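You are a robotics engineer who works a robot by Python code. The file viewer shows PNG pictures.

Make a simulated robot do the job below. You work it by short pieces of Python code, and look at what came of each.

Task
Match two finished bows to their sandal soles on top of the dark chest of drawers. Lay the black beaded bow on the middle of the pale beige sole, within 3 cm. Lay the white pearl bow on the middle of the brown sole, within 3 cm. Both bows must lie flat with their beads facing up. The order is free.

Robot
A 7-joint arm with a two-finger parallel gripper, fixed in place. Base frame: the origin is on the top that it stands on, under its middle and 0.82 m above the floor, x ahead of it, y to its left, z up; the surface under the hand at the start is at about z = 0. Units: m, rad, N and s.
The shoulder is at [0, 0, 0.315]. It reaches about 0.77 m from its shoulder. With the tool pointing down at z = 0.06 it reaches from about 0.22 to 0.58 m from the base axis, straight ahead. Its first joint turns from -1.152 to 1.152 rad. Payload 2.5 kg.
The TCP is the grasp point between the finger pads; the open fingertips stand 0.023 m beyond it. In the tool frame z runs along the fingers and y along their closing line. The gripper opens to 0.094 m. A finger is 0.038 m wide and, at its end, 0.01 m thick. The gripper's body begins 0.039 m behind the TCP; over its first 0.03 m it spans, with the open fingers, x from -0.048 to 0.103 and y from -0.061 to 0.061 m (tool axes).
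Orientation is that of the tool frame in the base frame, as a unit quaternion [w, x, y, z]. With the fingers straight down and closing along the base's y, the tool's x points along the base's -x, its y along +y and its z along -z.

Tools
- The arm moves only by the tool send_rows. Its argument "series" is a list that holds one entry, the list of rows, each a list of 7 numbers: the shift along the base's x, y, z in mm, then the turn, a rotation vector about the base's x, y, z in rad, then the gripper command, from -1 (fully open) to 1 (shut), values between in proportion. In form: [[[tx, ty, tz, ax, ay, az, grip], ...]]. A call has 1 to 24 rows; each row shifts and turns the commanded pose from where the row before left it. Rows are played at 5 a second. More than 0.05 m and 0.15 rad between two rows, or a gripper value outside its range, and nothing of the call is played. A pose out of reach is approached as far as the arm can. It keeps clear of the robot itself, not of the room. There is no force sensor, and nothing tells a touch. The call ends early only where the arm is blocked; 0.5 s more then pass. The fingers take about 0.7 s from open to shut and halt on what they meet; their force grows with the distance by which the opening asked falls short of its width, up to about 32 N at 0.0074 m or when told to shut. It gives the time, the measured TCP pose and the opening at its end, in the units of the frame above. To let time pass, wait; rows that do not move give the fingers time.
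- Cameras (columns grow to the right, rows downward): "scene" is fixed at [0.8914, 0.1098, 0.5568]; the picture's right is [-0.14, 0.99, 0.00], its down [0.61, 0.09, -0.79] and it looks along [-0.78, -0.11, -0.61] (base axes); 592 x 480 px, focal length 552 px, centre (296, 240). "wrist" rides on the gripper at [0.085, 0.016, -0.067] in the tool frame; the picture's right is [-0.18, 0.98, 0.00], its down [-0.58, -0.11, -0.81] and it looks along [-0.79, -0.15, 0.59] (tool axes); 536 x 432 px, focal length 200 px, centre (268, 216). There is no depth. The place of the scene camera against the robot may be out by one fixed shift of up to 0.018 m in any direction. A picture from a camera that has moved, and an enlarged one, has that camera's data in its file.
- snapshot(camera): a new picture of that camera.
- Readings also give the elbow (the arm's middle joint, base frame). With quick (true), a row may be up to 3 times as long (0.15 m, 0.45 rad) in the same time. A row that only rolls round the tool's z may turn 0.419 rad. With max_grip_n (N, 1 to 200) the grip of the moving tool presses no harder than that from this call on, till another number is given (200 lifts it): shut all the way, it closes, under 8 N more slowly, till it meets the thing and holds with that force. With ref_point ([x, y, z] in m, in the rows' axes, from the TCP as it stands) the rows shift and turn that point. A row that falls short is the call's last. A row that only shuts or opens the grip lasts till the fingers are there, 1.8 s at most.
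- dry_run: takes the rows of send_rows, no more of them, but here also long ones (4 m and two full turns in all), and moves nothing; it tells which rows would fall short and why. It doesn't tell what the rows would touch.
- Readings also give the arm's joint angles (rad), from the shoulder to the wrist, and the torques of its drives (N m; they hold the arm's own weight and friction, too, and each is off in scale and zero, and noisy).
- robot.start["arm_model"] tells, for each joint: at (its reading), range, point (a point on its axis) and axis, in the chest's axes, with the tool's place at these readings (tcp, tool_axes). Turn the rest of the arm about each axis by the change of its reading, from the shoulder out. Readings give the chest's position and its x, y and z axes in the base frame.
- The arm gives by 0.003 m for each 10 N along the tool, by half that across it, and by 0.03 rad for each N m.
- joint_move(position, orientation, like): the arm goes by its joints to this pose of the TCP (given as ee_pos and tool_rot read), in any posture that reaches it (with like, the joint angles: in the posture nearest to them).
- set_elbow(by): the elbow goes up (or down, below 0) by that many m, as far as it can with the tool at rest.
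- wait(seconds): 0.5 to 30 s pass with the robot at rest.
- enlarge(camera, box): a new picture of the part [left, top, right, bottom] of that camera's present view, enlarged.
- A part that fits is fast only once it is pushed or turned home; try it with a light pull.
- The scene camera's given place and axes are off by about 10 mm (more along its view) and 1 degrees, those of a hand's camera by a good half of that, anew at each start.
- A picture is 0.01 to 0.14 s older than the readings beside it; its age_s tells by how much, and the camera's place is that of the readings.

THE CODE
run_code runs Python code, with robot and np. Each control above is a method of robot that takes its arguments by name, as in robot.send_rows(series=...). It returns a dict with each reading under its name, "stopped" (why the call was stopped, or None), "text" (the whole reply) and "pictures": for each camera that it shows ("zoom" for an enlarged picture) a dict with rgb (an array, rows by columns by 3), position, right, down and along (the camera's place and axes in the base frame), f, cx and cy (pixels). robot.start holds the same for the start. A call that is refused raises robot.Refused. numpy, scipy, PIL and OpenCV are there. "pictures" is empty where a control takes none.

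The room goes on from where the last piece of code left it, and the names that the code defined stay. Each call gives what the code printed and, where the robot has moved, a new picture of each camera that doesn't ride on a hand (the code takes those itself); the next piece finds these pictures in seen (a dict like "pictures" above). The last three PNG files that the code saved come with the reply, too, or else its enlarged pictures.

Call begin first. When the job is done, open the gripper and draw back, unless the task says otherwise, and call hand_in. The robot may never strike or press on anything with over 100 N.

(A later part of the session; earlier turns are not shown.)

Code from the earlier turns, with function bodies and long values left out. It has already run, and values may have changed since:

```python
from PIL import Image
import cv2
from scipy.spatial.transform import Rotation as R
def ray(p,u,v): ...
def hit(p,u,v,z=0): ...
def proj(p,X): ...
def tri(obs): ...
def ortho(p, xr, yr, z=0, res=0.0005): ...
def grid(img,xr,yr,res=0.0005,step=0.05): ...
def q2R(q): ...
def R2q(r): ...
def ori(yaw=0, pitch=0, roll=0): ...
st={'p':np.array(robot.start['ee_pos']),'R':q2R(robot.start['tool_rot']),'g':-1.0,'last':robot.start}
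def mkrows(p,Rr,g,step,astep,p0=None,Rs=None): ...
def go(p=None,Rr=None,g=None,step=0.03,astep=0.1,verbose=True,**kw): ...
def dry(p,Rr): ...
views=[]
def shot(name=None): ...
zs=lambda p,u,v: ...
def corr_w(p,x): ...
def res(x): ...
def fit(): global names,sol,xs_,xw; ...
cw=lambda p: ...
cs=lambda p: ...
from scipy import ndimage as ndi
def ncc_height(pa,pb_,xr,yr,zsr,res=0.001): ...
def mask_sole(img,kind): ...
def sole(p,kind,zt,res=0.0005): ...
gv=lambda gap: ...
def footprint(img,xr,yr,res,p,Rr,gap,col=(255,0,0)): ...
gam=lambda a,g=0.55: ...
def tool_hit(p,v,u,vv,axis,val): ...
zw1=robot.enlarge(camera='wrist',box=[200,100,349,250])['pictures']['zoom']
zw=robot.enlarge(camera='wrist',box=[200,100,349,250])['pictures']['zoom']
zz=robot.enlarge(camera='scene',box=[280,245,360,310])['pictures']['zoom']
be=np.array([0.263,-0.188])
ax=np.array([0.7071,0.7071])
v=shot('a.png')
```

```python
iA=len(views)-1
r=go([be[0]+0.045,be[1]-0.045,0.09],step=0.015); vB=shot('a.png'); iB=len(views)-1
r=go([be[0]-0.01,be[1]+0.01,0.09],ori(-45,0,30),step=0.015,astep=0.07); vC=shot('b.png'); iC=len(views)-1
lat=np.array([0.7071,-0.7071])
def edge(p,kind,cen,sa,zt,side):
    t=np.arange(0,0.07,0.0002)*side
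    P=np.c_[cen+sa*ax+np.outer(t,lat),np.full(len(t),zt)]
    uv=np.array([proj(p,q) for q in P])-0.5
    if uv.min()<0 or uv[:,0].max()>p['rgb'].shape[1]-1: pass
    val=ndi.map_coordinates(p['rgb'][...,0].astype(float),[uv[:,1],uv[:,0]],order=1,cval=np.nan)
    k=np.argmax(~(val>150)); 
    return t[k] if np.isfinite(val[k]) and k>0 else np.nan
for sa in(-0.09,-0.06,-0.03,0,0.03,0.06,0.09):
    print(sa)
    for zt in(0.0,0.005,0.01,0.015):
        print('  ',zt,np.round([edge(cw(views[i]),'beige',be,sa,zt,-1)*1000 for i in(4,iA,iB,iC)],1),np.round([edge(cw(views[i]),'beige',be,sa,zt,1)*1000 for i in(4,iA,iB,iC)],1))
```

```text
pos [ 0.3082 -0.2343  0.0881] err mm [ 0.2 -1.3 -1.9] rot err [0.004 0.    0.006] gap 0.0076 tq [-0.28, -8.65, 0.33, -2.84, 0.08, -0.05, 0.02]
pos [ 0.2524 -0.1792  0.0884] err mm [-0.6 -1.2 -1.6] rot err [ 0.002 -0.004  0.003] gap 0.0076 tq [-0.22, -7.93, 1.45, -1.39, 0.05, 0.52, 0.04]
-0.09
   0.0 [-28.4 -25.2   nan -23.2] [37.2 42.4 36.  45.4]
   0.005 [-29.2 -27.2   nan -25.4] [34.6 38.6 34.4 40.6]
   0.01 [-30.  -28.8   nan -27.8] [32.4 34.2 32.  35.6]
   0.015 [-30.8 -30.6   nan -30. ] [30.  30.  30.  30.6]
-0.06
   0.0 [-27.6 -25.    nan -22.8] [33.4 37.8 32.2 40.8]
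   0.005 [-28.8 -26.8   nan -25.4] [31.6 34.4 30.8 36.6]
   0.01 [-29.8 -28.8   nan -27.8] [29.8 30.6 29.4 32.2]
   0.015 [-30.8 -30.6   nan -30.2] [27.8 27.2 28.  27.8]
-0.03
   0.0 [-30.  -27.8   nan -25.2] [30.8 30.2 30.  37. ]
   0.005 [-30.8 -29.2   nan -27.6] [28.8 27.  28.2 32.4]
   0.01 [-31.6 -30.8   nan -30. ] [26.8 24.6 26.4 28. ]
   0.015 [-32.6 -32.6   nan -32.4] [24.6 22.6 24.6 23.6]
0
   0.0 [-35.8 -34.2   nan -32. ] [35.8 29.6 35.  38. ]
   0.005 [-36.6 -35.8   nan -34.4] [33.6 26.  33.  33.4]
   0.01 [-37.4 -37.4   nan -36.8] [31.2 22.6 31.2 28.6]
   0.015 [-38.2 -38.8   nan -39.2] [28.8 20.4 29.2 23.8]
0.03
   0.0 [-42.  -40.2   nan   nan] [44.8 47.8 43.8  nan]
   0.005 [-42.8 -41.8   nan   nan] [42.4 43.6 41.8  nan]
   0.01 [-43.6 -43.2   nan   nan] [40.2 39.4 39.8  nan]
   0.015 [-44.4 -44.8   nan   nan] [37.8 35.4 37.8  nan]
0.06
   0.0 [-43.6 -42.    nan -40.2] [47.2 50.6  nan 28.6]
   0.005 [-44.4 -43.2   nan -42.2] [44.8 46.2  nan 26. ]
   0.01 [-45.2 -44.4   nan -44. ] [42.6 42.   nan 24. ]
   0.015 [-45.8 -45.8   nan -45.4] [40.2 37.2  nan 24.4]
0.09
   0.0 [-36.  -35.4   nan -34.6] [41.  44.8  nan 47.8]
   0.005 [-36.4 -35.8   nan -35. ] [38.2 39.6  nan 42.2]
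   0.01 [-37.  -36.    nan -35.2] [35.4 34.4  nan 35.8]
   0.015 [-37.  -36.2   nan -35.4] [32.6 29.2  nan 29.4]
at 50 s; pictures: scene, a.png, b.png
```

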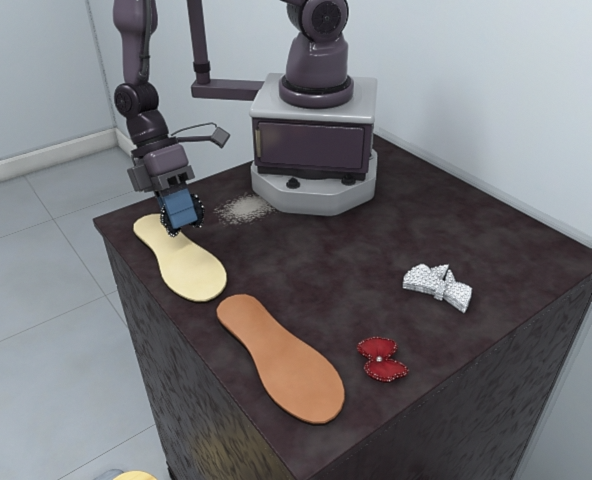

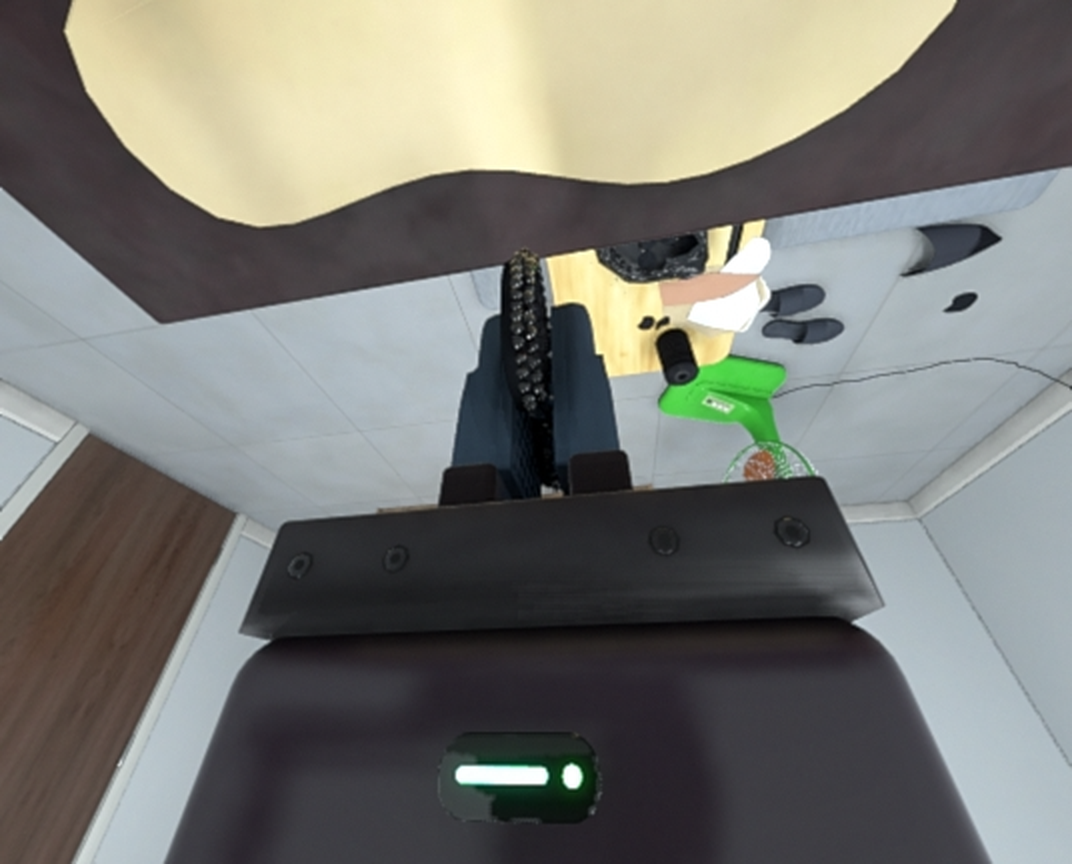

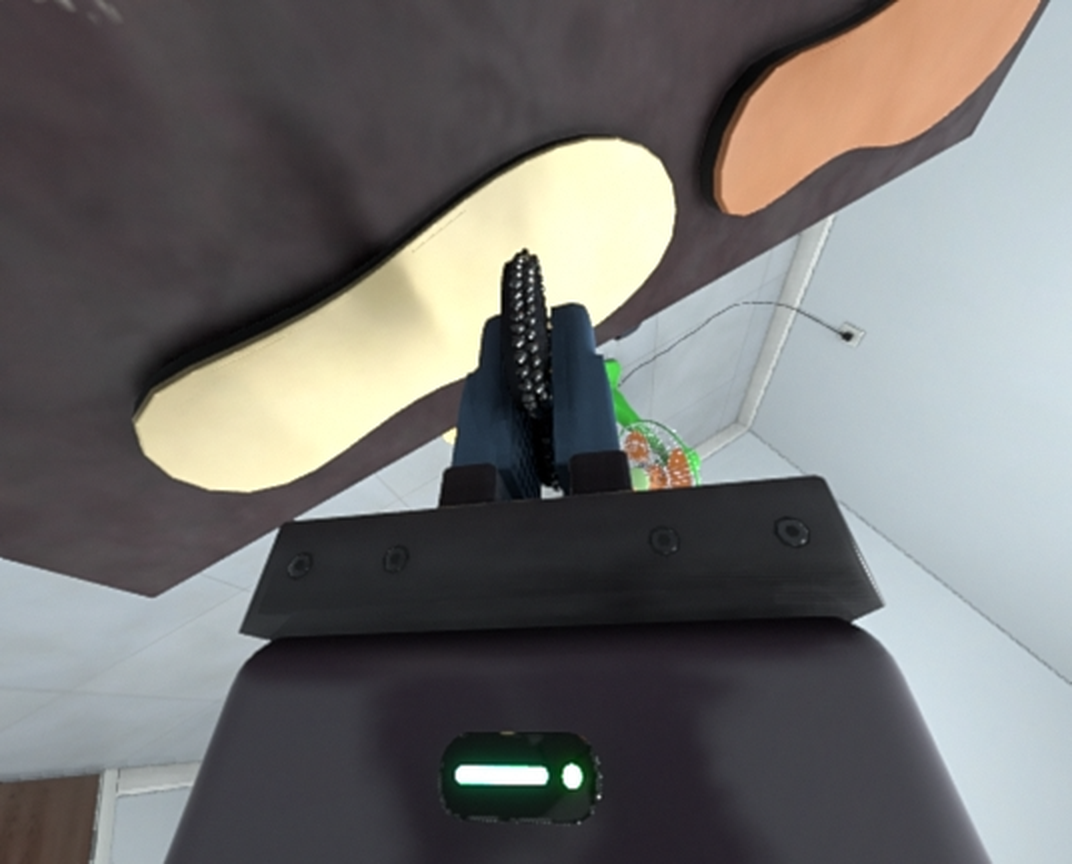

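```python
def SP(sa,la,zt,cen=be): return np.r_[cen+sa*ax+la*lat,zt]
def close_views(box=[95,175,235,290]):
    v=shot()
    zw=robot.enlarge(camera='wrist',box=[170,70,370,270])['pictures']['zoom']
    zz=robot.enlarge(camera='scene',box=box)['pictures']['zoom']
    Image.fromarray(gam(zw['rgb'],0.8)).save('a.png');Image.fromarray(gam(zz['rgb'],0.8)).save('b.png')
    return v,zw,zz
r=go(SP(0.0155,-0.003,0.06),step=0.01)
r=go(SP(0.0155,-0.003,0.047),step=0.004)
p=np.array(r['ee_pos']); print('s,lat',(p[:2]-be)@ax,(p[:2]-be)@lat)
v,zw,zz=close_views([140,205,230,280])
```

```text
pos [ 0.2728 -0.1755  0.0576] err mm [ 1.  -0.6 -2.4] rot err [ 0.001 -0.001  0.004] gap 0.0076 tq [0.23, -7.97, 1.85, -1.42, 0.16, 0.42, -0.03]
pos [ 0.2724 -0.177   0.0473] err mm [ 0.6 -2.1  0.3] rot err [ 0.001 -0.001  0.004] gap 0.0076 tq [0.51, -8.28, 1.59, -0.95, 0.15, 0.4, -0.08]
s,lat 0.01442483999999998 -0.0011313600000000326
at 52 s; pictures: scene, a.png, b.png
```

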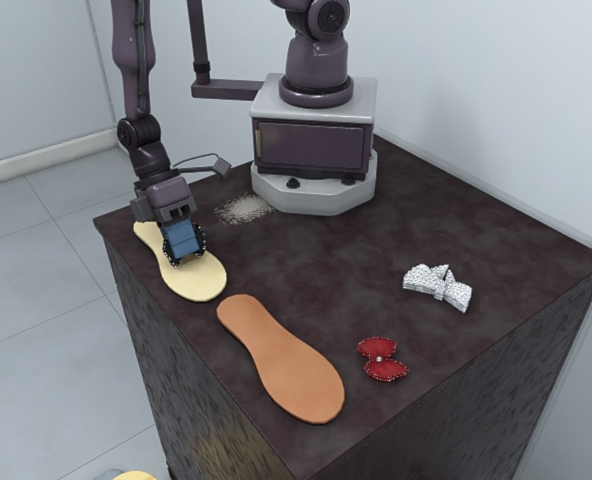

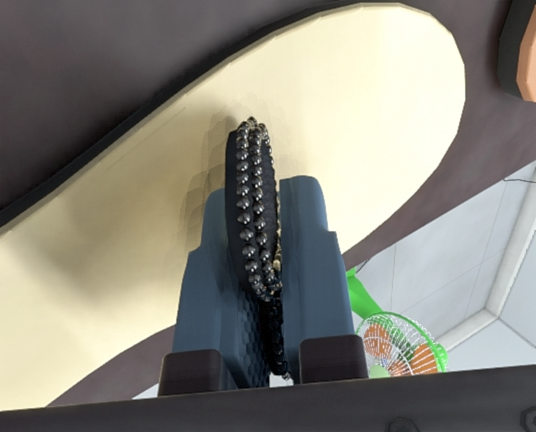

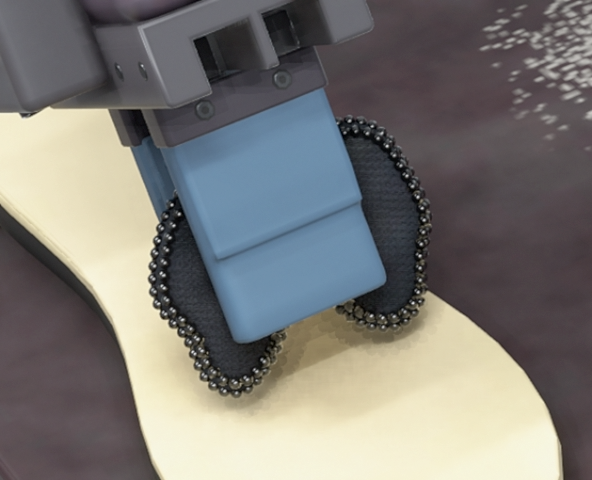

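```python
r=go(SP(0.0155,-0.004,0.042),step=0.002)
gp=0.007
for k in range(3):
    gp+=0.004
    r=go(st['p']+np.r_[0.002*0.866*ax,0.001],g=gv(gp))
r=robot.wait(seconds=0.5); st['last']=r
v,zw,zz=close_views([140,205,230,280])
```

```text
pos [ 0.2712 -0.1756  0.0402] err mm [ 0.1 -1.4 -1.8] rot err [0.002 0.001 0.002] gap 0.0077 tq [0.23, -7.96, 1.24, -1.19, 0.12, 0.35, -0.02]
pos [ 0.2715 -0.1741  0.0416] err mm [-0.9 -1.1 -1.4] rot err [0.003 0.003 0.   ] gap 0.011 tq [0.21, -8.46, 1.19, -1.21, 0.11, 0.5, -0.03]
pos [ 0.2737 -0.174   0.0442] err mm [ 0.1 -2.2  0.2] rot err [0.004 0.005 0.001] gap 0.015 tq [0.2, -8.34, 1.37, -1.2, 0.12, 0.5, -0.05]
pos [ 0.2738 -0.1706  0.0434] err mm [-1.  -0.1 -1.6] rot err [0.004 0.005 0.001] gap 0.019 tq [0.21, -8.29, 1.43, -1.0, 0.11, 0.51, -0.02]
at 56 s; pictures: scene, a.png, b.png
```

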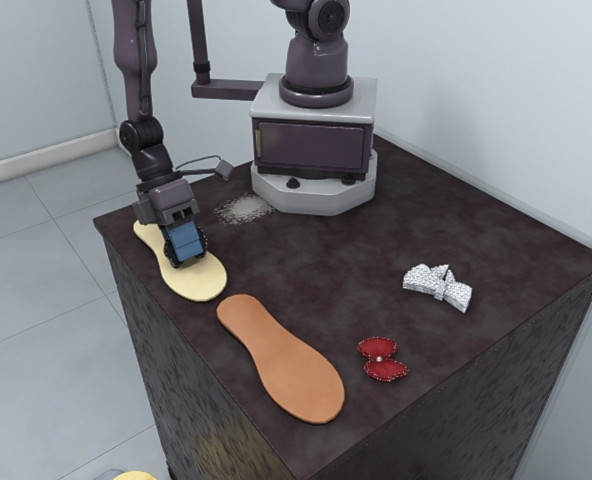

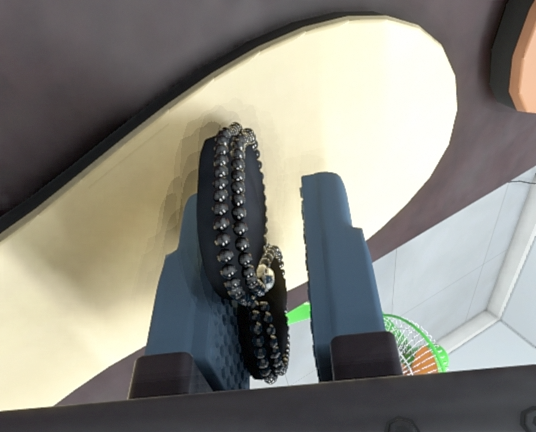

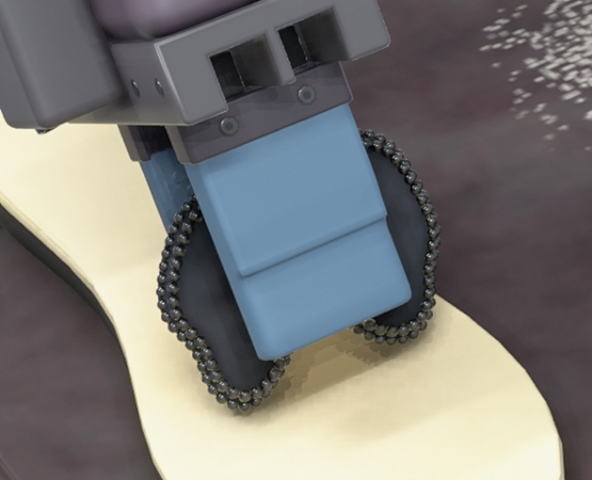

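```python
def rows_call(rows):
    r=robot.send_rows(series=[[list(map(float,x)) for x in rows]]); st['last']=r
    for x in rows:
        st['p']=st['p']+np.array(x[:3])/1000; st['R']=R.from_rotvec(x[3:6])*st['R']; st['g']=x[6]
    print(r['stopped'],r['ee_pos'],r['finger_gap'],r['joint torques']); return r
rows=[]
for k in range(10):
    gp+=0.005
    rows+= [[0,0,1.7,0,0,0,gv(gp-0.005)],[0,0,0,0,0,0,gv(gp)]]
r=rows_call(rows)
v,zw,zz=close_views([140,205,230,280])
```

```text
None [0.2753, -0.1702, 0.0608] 0.069 [-0.17, -8.43, 1.03, -1.26, 0.07, 0.53, 0.01]
at 60 s; pictures: scene, a.png, b.png
```

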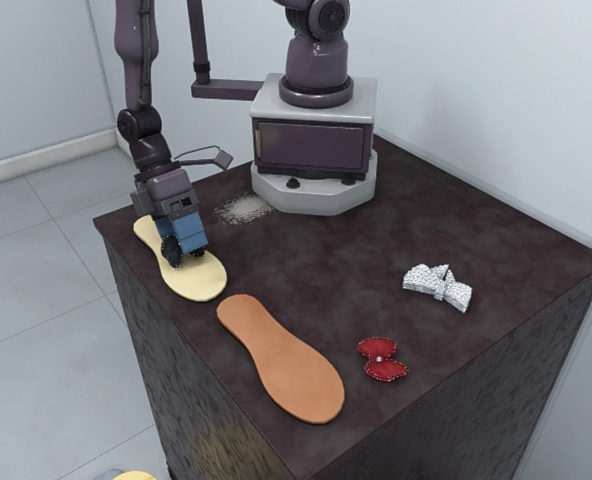

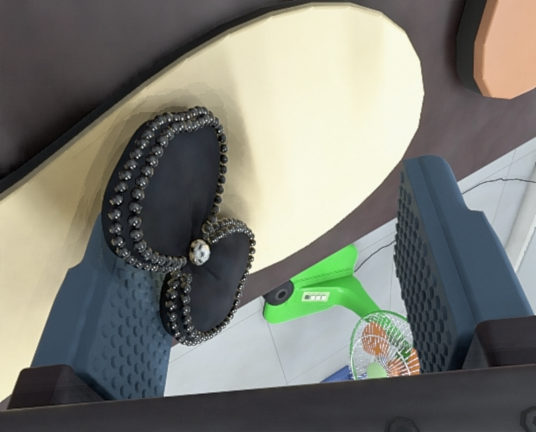

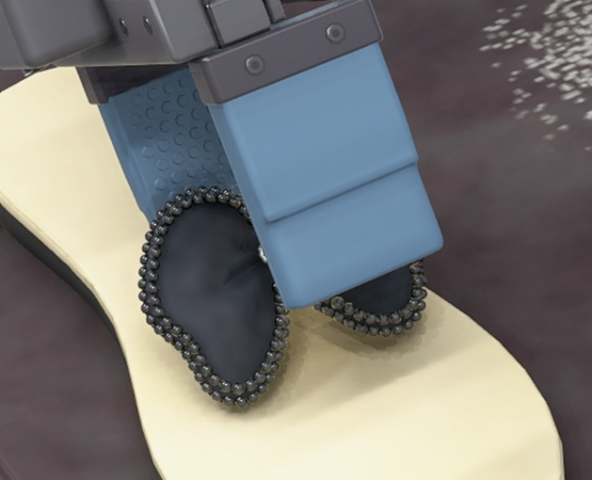

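```python
r=go(st['p']+np.r_[-0.028*ax,0.001],step=0.0015)
v,zw,zz=close_views([140,205,230,280])
```

```text
pos [ 0.256  -0.1903  0.0621] err mm [ 1.   0.  -0.9] rot err [0.003 0.003 0.   ] gap 0.069 tq [0.63, -7.72, 1.05, -1.56, 0.09, 0.54, -0.06]
at 64 s; pictures: scene, a.png, b.png
```

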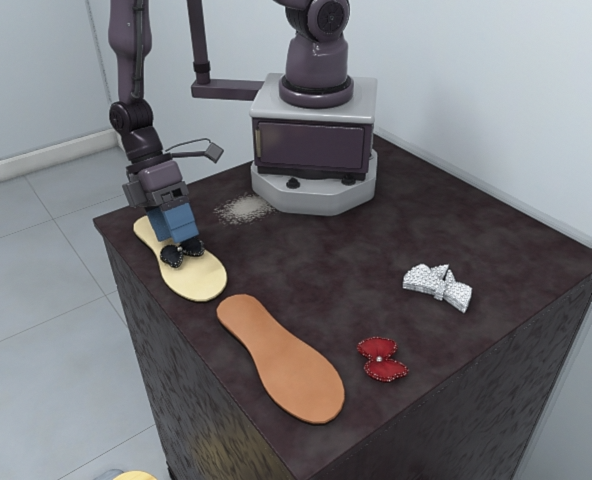

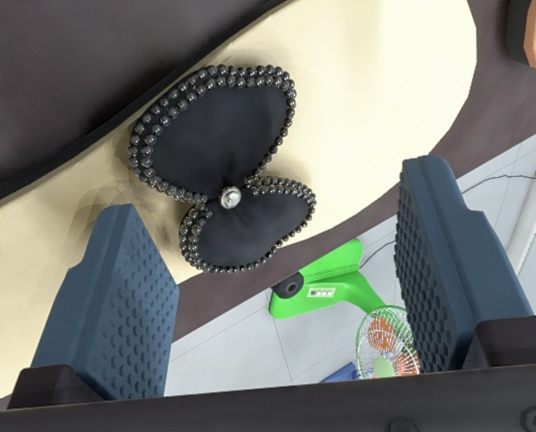

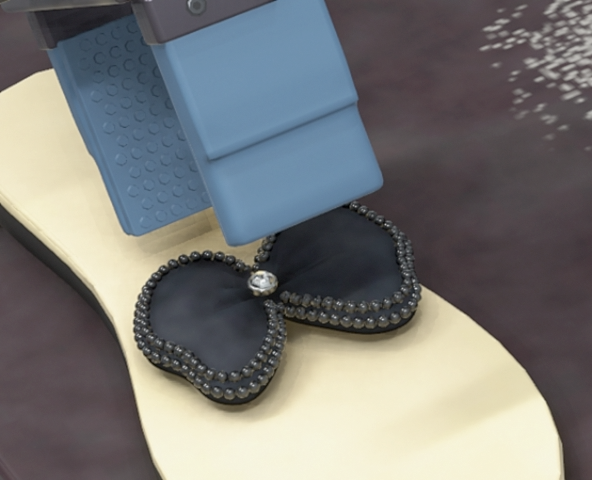

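```python
r=go(st['p']+[0,0,0.05],step=0.01)
r=go([0.245,-0.165,0.14],ori(-40,12),g=-1,step=0.02,astep=0.08)
v=shot('a.png')
xr=(0.14,0.39);yr=(-0.31,-0.06)
im=grid(ortho(cw(v),xr,yr,0.014,0.0004),xr,yr,0.0004,0.05)
cv2.circle(im,(int((yr[1]+0.186)/0.0004),int((xr[1]-0.262)/0.0004)),75,(255,0,0),1)
Image.fromarray(im).save('b.png')
print(sole(cw(v),'beige',0.012))
```

```text
pos [ 0.2548 -0.1901  0.1146] err mm [-0.2  0.2  1.6] rot err [0.001 0.004 0.001] gap 0.069 tq [0.54, -7.67, 0.67, -1.81, 0.14, 0.52, 0.0]
pos [ 0.2453 -0.1645  0.1393] err mm [ 0.3  0.5 -0.7] rot err [ 0.004  0.003 -0.   ] gap 0.0942 tq [0.05, -6.72, -0.75, -2.47, -0.07, 0.29, 0.01]
{'cen': array([ 0.3016, -0.1419]), 'mid': array([ 0.3033, -0.1455]), 'ang': np.float64(-61.7), 'L': np.float64(0.0903), 'W': np.float64(0.0963)}
at 68 s; pictures: scene, a.png, b.png
```

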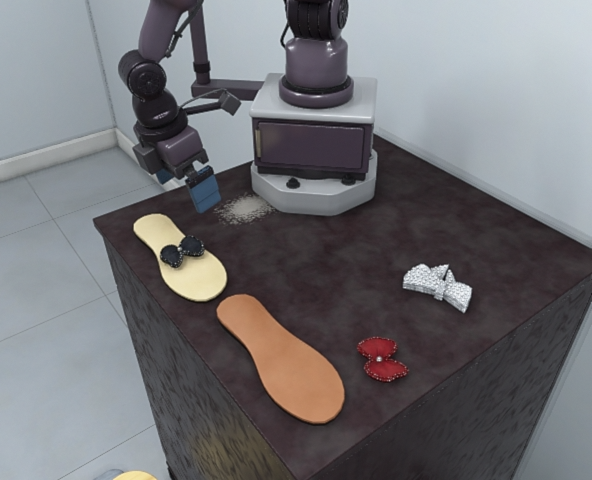

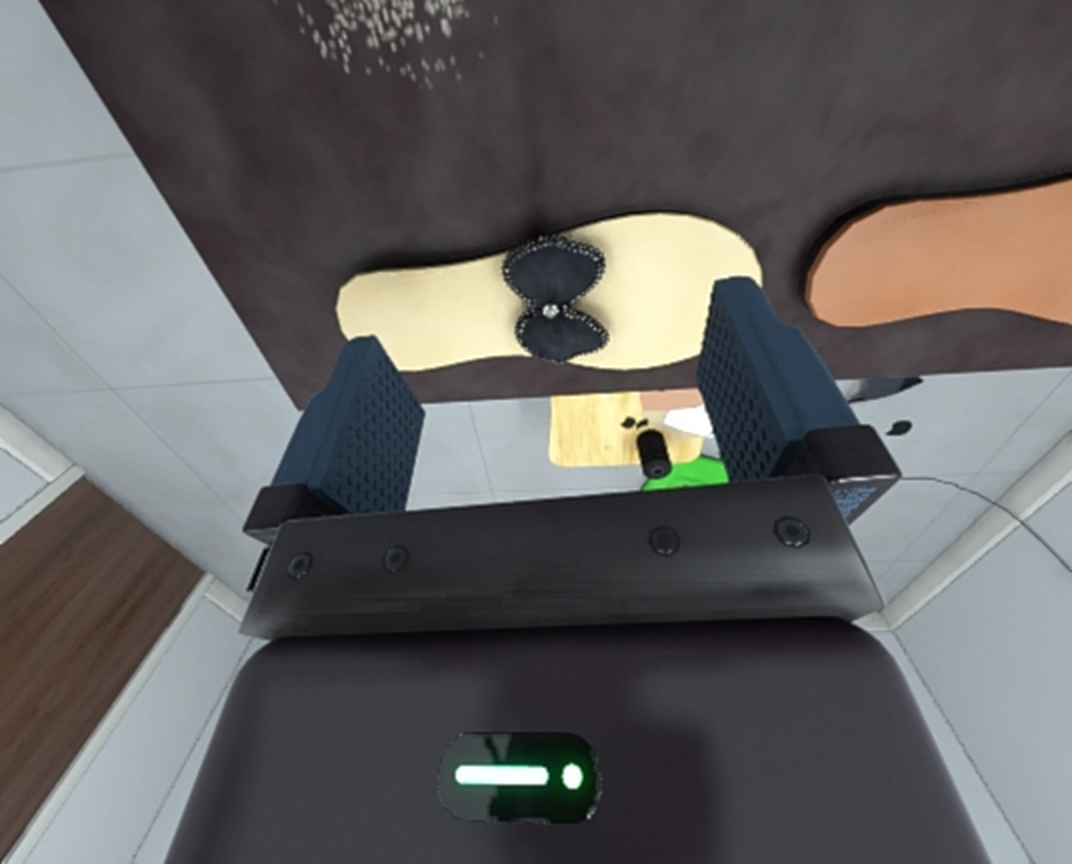

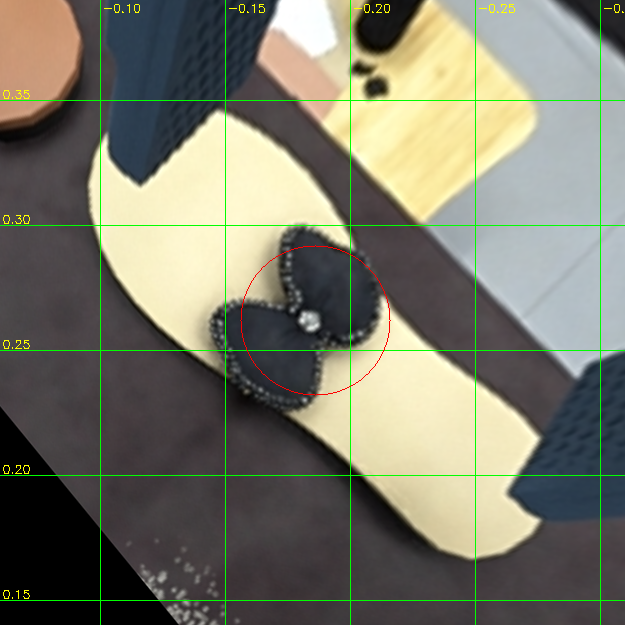

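```python
r=go([0.30,0.0,0.15],ori(20,0),step=0.03)
r=go([0.275,0.215,0.13],ori(81,12),step=0.03)
v1=shot('a.png'); zwA=robot.enlarge(camera='wrist',box=[190,70,370,215])['pictures']['zoom']
r=go([0.285,0.275,0.11],ori(81,15),step=0.03)
v2=shot(); zwB=robot.enlarge(camera='wrist',box=[170,10,390,187])['pictures']['zoom']
Image.fromarray(np.hstack([zwA['rgb'],zwB['rgb']])).save('b.png')
xr=(0.21,0.35);yr=(0.15,0.29)
ims=[grid(ortho(p,xr,yr,0.012,0.0003),xr,yr,0.0003,0.02) for p in (cw(zwA),cw(zwB),cw(views[1]))]
Image.fromarray(np.hstack(ims)).save('c.png')
```

```text
pos [0.3013 0.0001 0.1479] err mm [ 1.3  0.1 -2.1] rot err [-0.     0.002  0.005] gap 0.0942 tq [0.62, -6.82, 0.48, -2.66, 0.15, 0.06, -0.07]
pos [0.2749 0.2139 0.1296] err mm [-0.1 -1.1 -0.4] rot err [-0.006  0.001 -0.002] gap 0.0942 tq [0.53, -8.58, 0.61, -2.89, -0.01, 0.2, -0.06]
pos [0.2852 0.2739 0.1108] err mm [ 0.2 -1.1  0.8] rot err [-0.002 -0.002 -0.002] gap 0.0942 tq [-0.12, -10.01, 0.65, -3.31, 0.01, 0.17, 0.01]
at 74 s; pictures: scene, a.png, b.png, c.png
```

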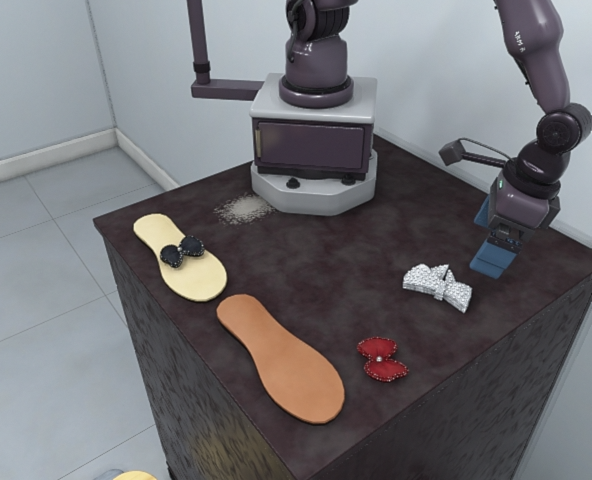

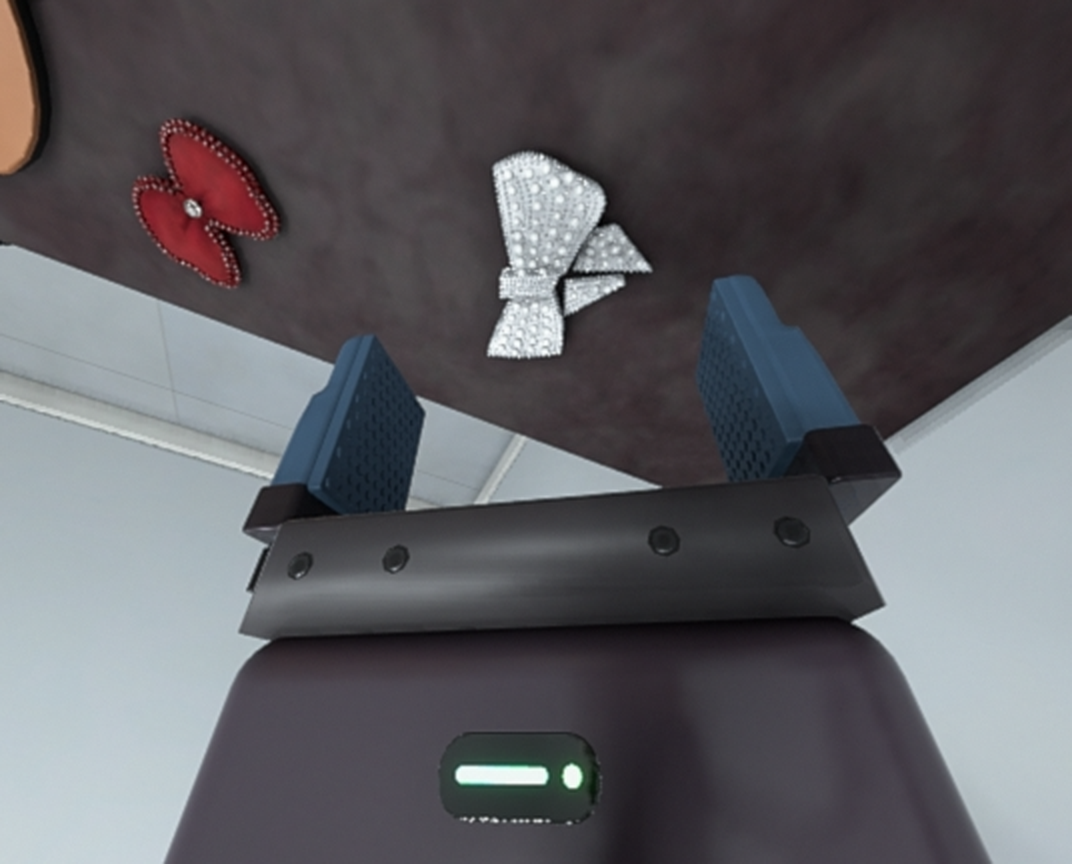

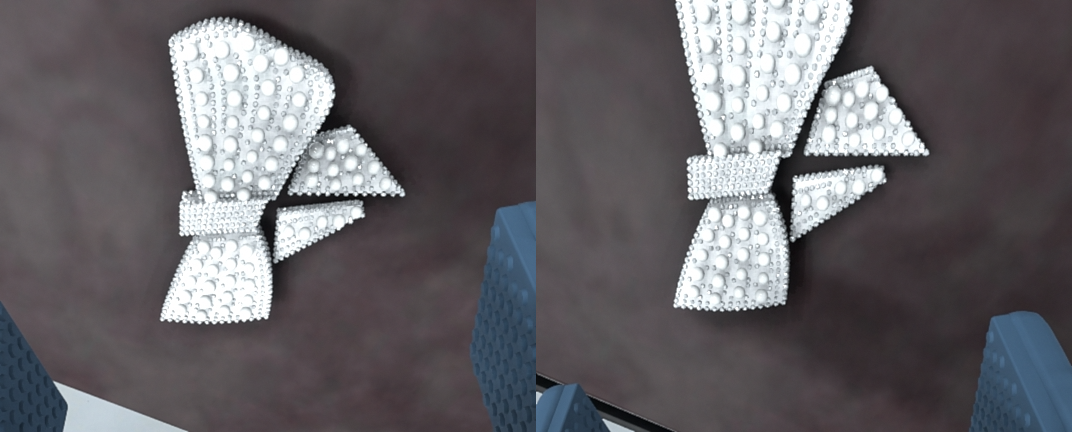

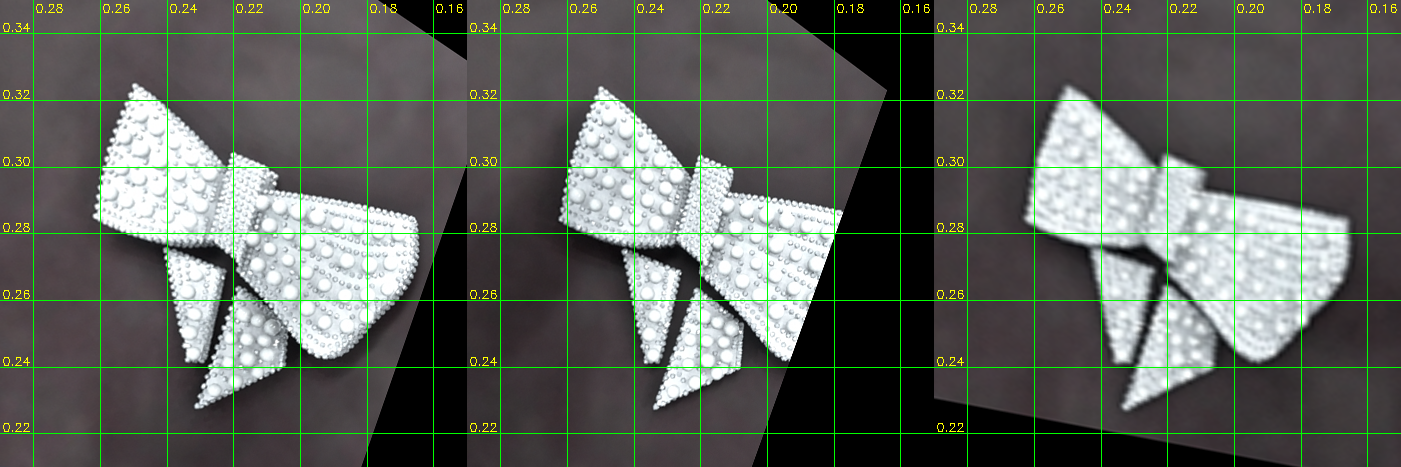

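```python
pw=np.array([0.2645,0.2215])
r=go([*pw,0.11],ori(70,0),step=0.02)
r=go([*pw,0.055],step=0.01)
v=shot('a.png')
xr=(0.19,0.35);yr=(0.14,0.30)
ims=[footprint(grid(ortho(p,xr,yr,0.008,0.0003),xr,yr,0.0003,0.02),xr,yr,0.0003,v['tcp'],v['Rt'],r['finger_gap']) for p in (cw(views[1]),cw(v))]
Image.fromarray(np.hstack(ims)).save('b.png')
im=ortho(cw(views[1]),xr,yr,0.012,0.0003); m=ndi.binary_fill_holes(im.mean(2)>150); rr,cc=np.nonzero(m); Pw=np.c_[xr[1]-rr*0.0003,yr[1]-cc*0.0003]
a70=np.array([np.cos(np.radians(70)),np.sin(np.radians(70))]); c70=np.array([a70[1],-a70[0]])
print('centroid',Pw.mean(0),'bbox mid',a70*((Pw@a70).max()+(Pw@a70).min())/2+c70*((Pw@c70).max()+(Pw@c70).min())/2)
```

```text
pos [0.2638 0.2207 0.1107] err mm [-0.7 -0.8  0.7] rot err [-0.003 -0.002 -0.004] gap 0.0942 tq [0.02, -8.0, 0.66, -2.38, -0.05, -0.01, -0.06]
pos [0.2652 0.2217 0.0531] err mm [ 0.7  0.2 -1.9] rot err [-0.004 -0.001  0.001] gap 0.0942 tq [0.16, -8.76, 0.56, -2.17, 0.01, -0.04, -0.02]
centroid [0.2755 0.2161] bbox mid [0.2678 0.2196]
at 77 s; pictures: scene, a.png, b.png
```

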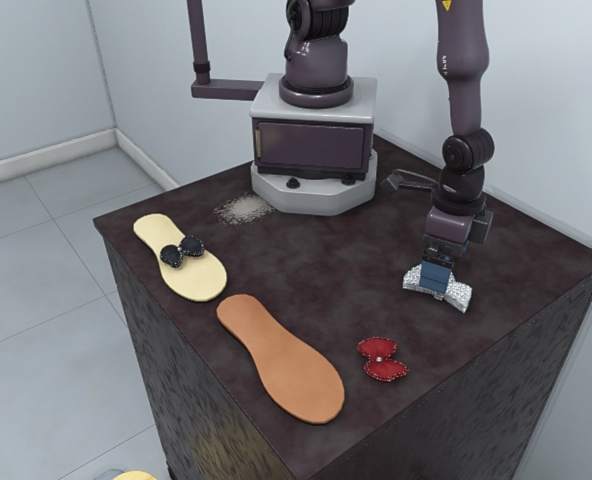

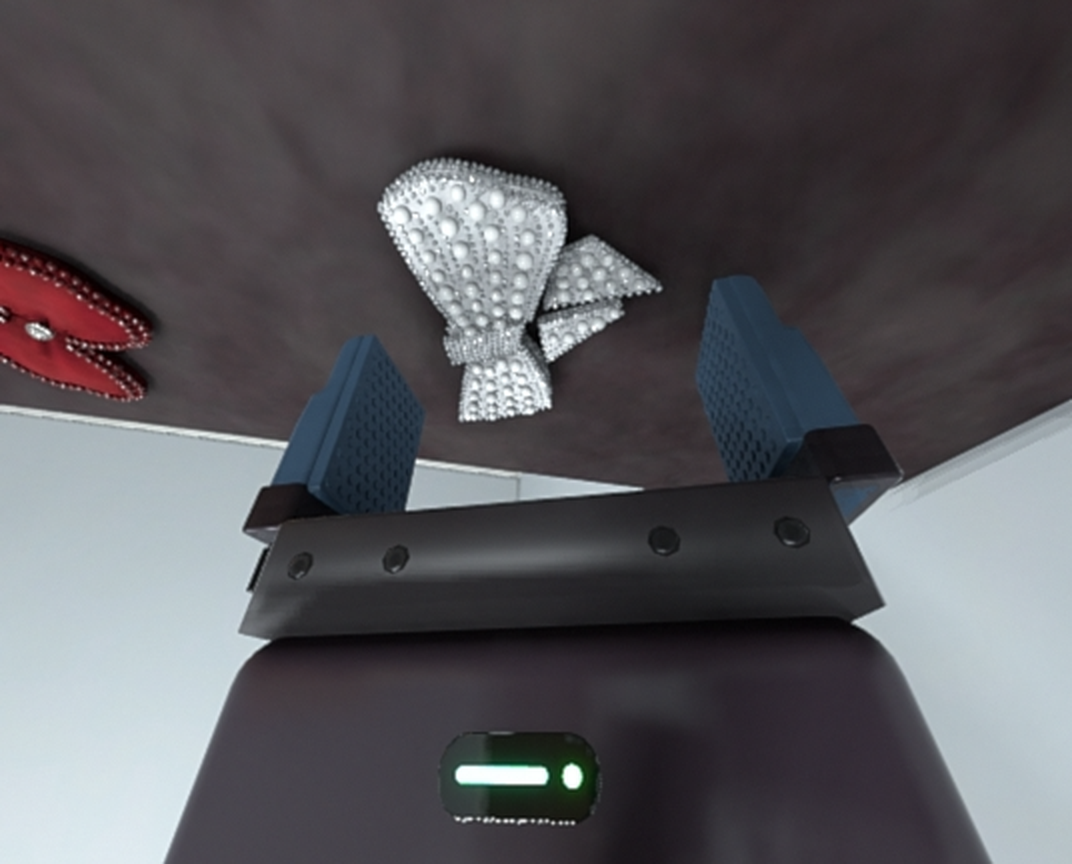

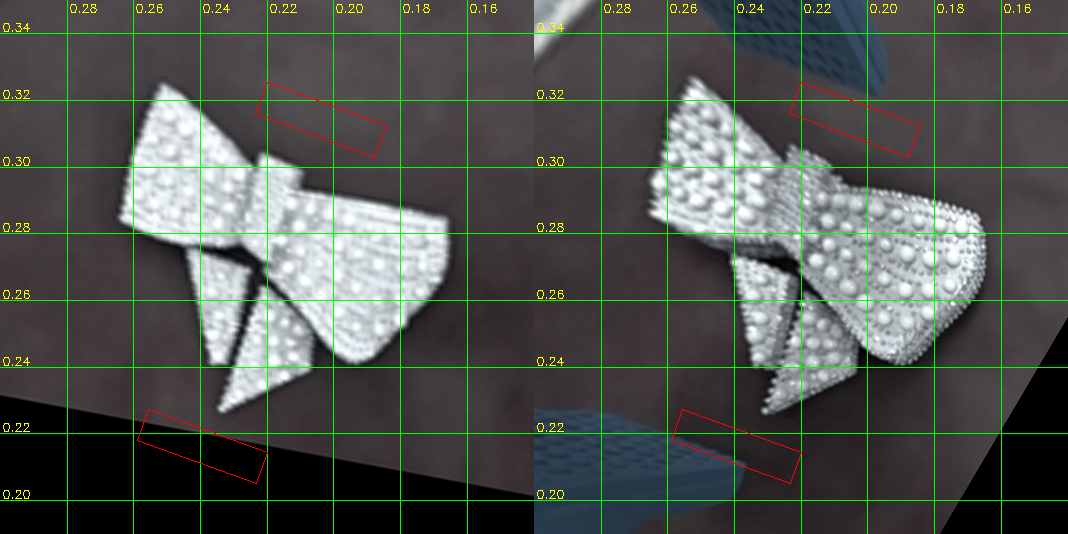

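```python
r=go([*pw,0.032],step=0.005)
r=go([*pw,0.026],step=0.002)
r=go([*pw,0.0245],step=0.002)
r=go(g=gv(0.082),max_grip_n=5)
r=go(g=gv(0.072),max_grip_n=5)
for i in range(2):
    r=robot.wait(seconds=0.6); st['last']=r; print(r['finger_gap'],r['ee_pos'])
def close_views(box,wb=[150,80,400,280],g=1.0):
    v=shot()
    zw=robot.enlarge(camera='wrist',box=wb)['pictures']['zoom']
    zz=robot.enlarge(camera='scene',box=box)['pictures']['zoom']
    Image.fromarray(gam(zw['rgb'],g)).save('a.png');Image.fromarray(gam(zz['rgb'],g)).save('b.png')
    return v,zw,zz
v,zw,zz=close_views([385,235,495,325])
```

```text
pos [0.2643 0.2209 0.0313] err mm [-0.2 -0.6 -0.7] rot err [-0.004 -0.001  0.001] gap 0.0942 tq [-0.09, -8.97, 0.46, -1.92, 0.01, -0.04, 0.02]
pos [0.265  0.2222 0.0255] err mm [ 0.5  0.7 -0.5] rot err [-0.004 -0.001  0.001] gap 0.0942 tq [0.01, -8.54, 0.5, -1.76, 0.0, -0.05, 0.0]
pos [0.2655 0.2224 0.0241] err mm [ 1.   0.9 -0.4] rot err [-0.004 -0.001  0.001] gap 0.0942 tq [0.17, -8.47, 0.56, -2.09, 0.02, -0.04, -0.02]
pos [0.2657 0.2221 0.024 ] err mm [ 1.2  0.6 -0.5] rot err [0.    0.    0.001] gap 0.0821 tq [0.0, -8.72, 0.32, -1.93, 0.04, 0.08, 0.0]
pos [0.2658 0.2222 0.024 ] err mm [ 1.3  0.7 -0.5] rot err [0.    0.    0.001] gap 0.0732 tq [0.34, -8.73, 0.76, -1.74, 0.02, 0.04, -0.05]
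0.072 [0.2658, 0.2222, 0.024]
0.072 [0.2657, 0.2222, 0.024]
at 83 s; pictures: scene, a.png, b.png
```

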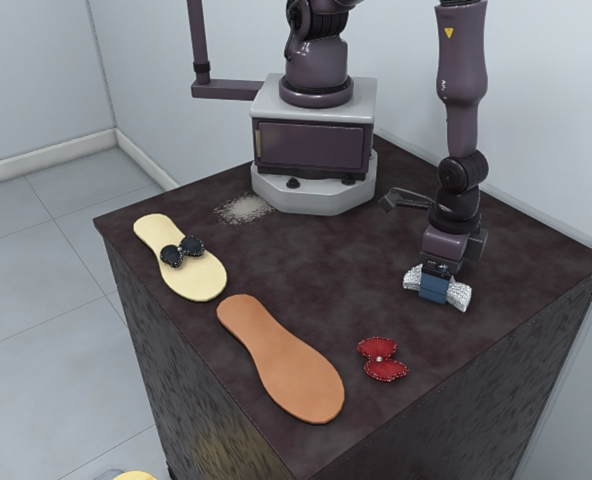

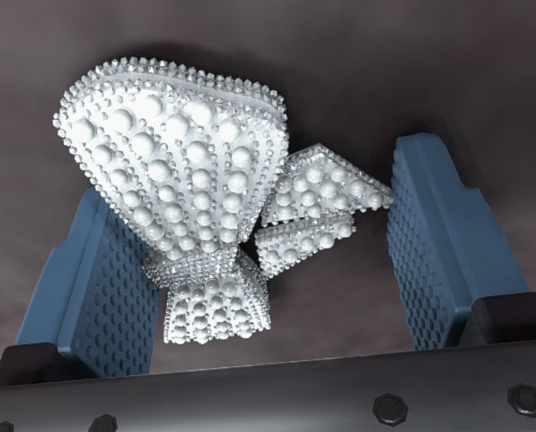

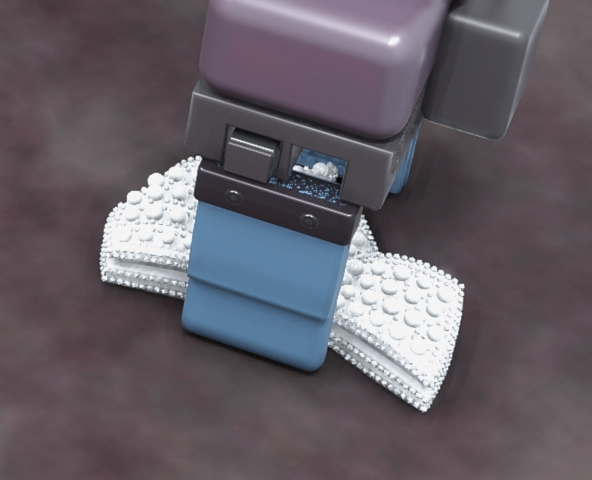

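```python
r=go(g=gv(0.067),max_grip_n=5)
for i in range(3):
    r=robot.wait(seconds=0.6); st['last']=r; print(r['finger_gap'],r['ee_pos'])
v,zw,zz=close_views([385,235,495,325])
```

```text
pos [0.2658 0.2222 0.0239] err mm [ 1.3  0.7 -0.6] rot err [0.    0.    0.001] gap 0.0679 tq [0.24, -8.63, 0.67, -1.51, -0.01, 0.02, -0.04]
0.0617 [0.2658, 0.2222, 0.0239]
0.0678 [0.2658, 0.2221, 0.0239]
0.0678 [0.2658, 0.2221, 0.0239]
at 86 s; pictures: scene, a.png, b.png
```

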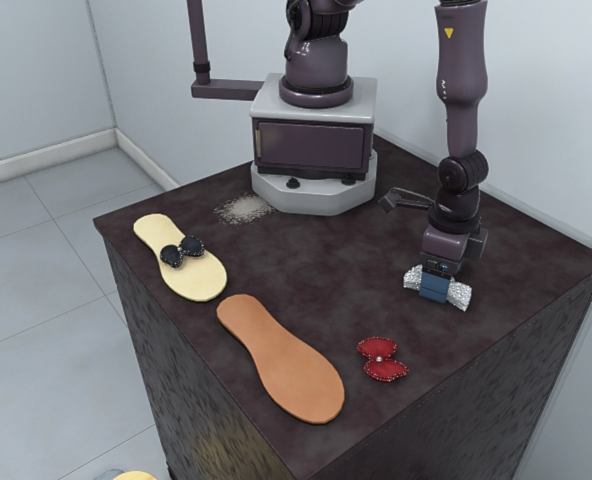

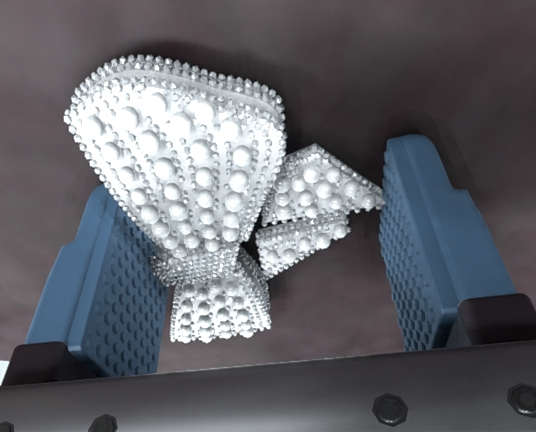

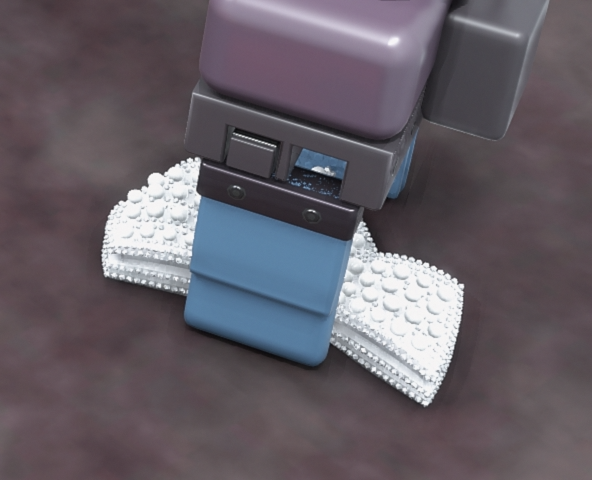

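```python
r=go([*pw,0.037],step=0.002)
r=robot.wait(seconds=1.0); st['last']=r; print(r['finger_gap'])
v,zw,zz=close_views([385,235,495,325])
```

```text
pos [0.265  0.2204 0.0366] err mm [ 0.5 -1.1 -0.4] rot err [0.    0.    0.001] gap 0.0678 tq [0.23, -9.05, 0.68, -1.58, 0.03, 0.08, -0.06]
0.0678
at 88 s; pictures: scene, a.png, b.png
```

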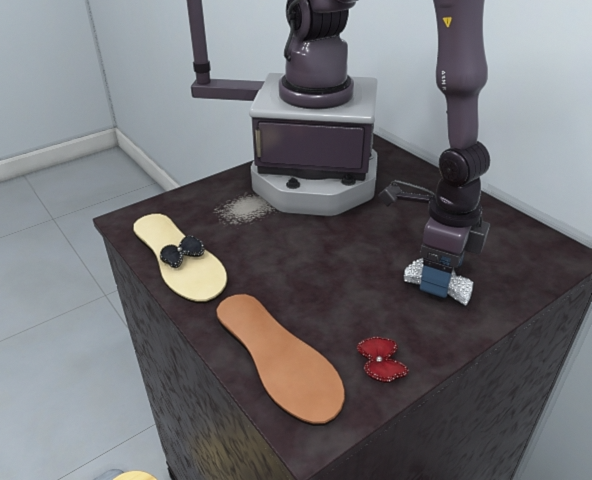

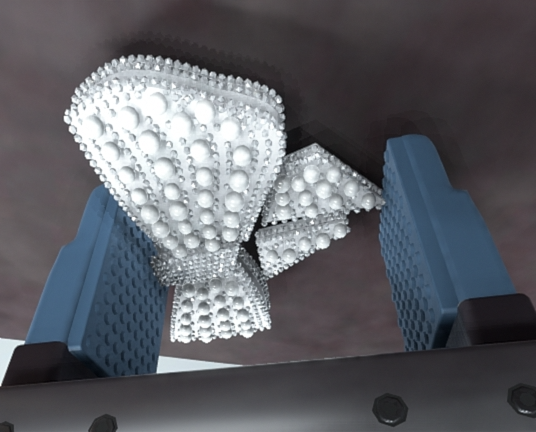

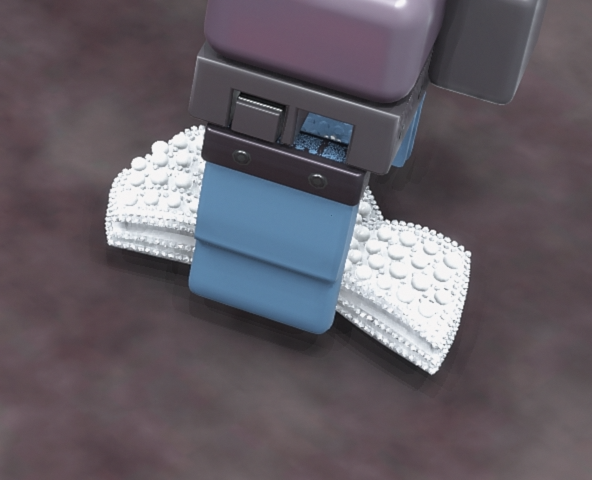

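```python
br=np.array([0.440,0.004])
r=go([*pw,0.06],step=0.005)
r=go([0.335,0.08,0.062],ori(52),step=0.012,astep=0.05)
r=go(SP(0.008,-0.009,0.062,br),ori(45,3.5),step=0.012,astep=0.05)
v=shot('c.png')
v,zw,zz=close_views([205,270,385,425])
for sa in(-0.09,-0.06,-0.045,-0.03,0,0.03,0.06):
    print(sa)
    for zt in(0.005,0.01,0.015):
        print('  ',zt,np.round([edge(cw(views[i]),'brown',br,sa,zt,-1)*1000 for i in(0,5,3)],1),np.round([edge(cw(views[i]),'brown',br,sa,zt,1)*1000 for i in(0,5,3)],1))
```

```text
pos [0.2641 0.2212 0.0591] err mm [-0.4 -0.3 -0.9] rot err [0.    0.    0.001] gap 0.0678 tq [0.64, -8.87, 0.83, -2.17, 0.07, 0.1, -0.06]
pos [0.3349 0.0802 0.0608] err mm [-0.1  0.2 -1.2] rot err [-0.001  0.002  0.006] gap 0.0678 tq [0.38, -8.13, 0.27, -2.46, -0.06, 0.06, -0.06]
pos [0.4386 0.0173 0.0604] err mm [-0.7  1.3 -1.6] rot err [ 0.005 -0.003  0.003] gap 0.0678 tq [0.54, -10.7, 0.64, -2.89, -0.03, -0.03, -0.06]
-0.09
   0.005 [-25.8 -28.2 -25.6] [38.4 34.2 37.4]
   0.01 [-28.6 -29.  -28.4] [34.  32.  33.4]
   0.015 [-31.6 -30.  -31.2] [29.4 29.8 29.6]
-0.06
   0.005 [-25.6 -27.8 -25.8] [34.2 31.4 34.6]
   0.01 [-28.8 -28.8 -28.8] [30.2 29.  30. ]
   0.015 [-32.  -29.6 -31.4] [26.4 26.8 25.8]
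-0.045
   0.005 [-26.6 -28.6 -26.8] [31.8 29.2 31.8]
   0.01 [-29.8 -29.4 -29.6] [27.8 27.  27.8]
   0.015 [-33.  -30.4 -32.4] [24.  24.8 23.6]
-0.03
   0.005 [-28.8 -30.  -28.6] [30.6 28.4 30.4]
   0.01 [-31.8 -31.2 -31.8] [26.4 26.4 26.4]
   0.015 [-34.8 -32.2 -34.6] [22.2 24.4 22.8]
0
   0.005 [-35.8 -36.2 -35.6] [34.6 33.2 34.2]
   0.01 [-38.8 -37.4 -38.8] [30.4 31.8 31. ]
   0.015 [-41.6 -39.  -42. ] [26.  30.  27.8]
0.03
   0.005 [-41.8 -42.2 -41.8] [43.6 25.8 43. ]
   0.01 [-44.8 -43.4 -44.8] [39.2 22.6 39.6]
   0.015 [-47.8 -44.2 -47.4] [35. 19. 36.]
0.06
   0.005 [-43.2 -43.4 -43.2] [46.4 11.8 45.6]
   0.01 [-46.  -43.6 -45. ] [41.8  8.8 39.6]
   0.015 [-49.  -43.4 -46.8] [37.2  5.2 32. ]
at 95 s; pictures: scene, c.png, a.png, b.png
```

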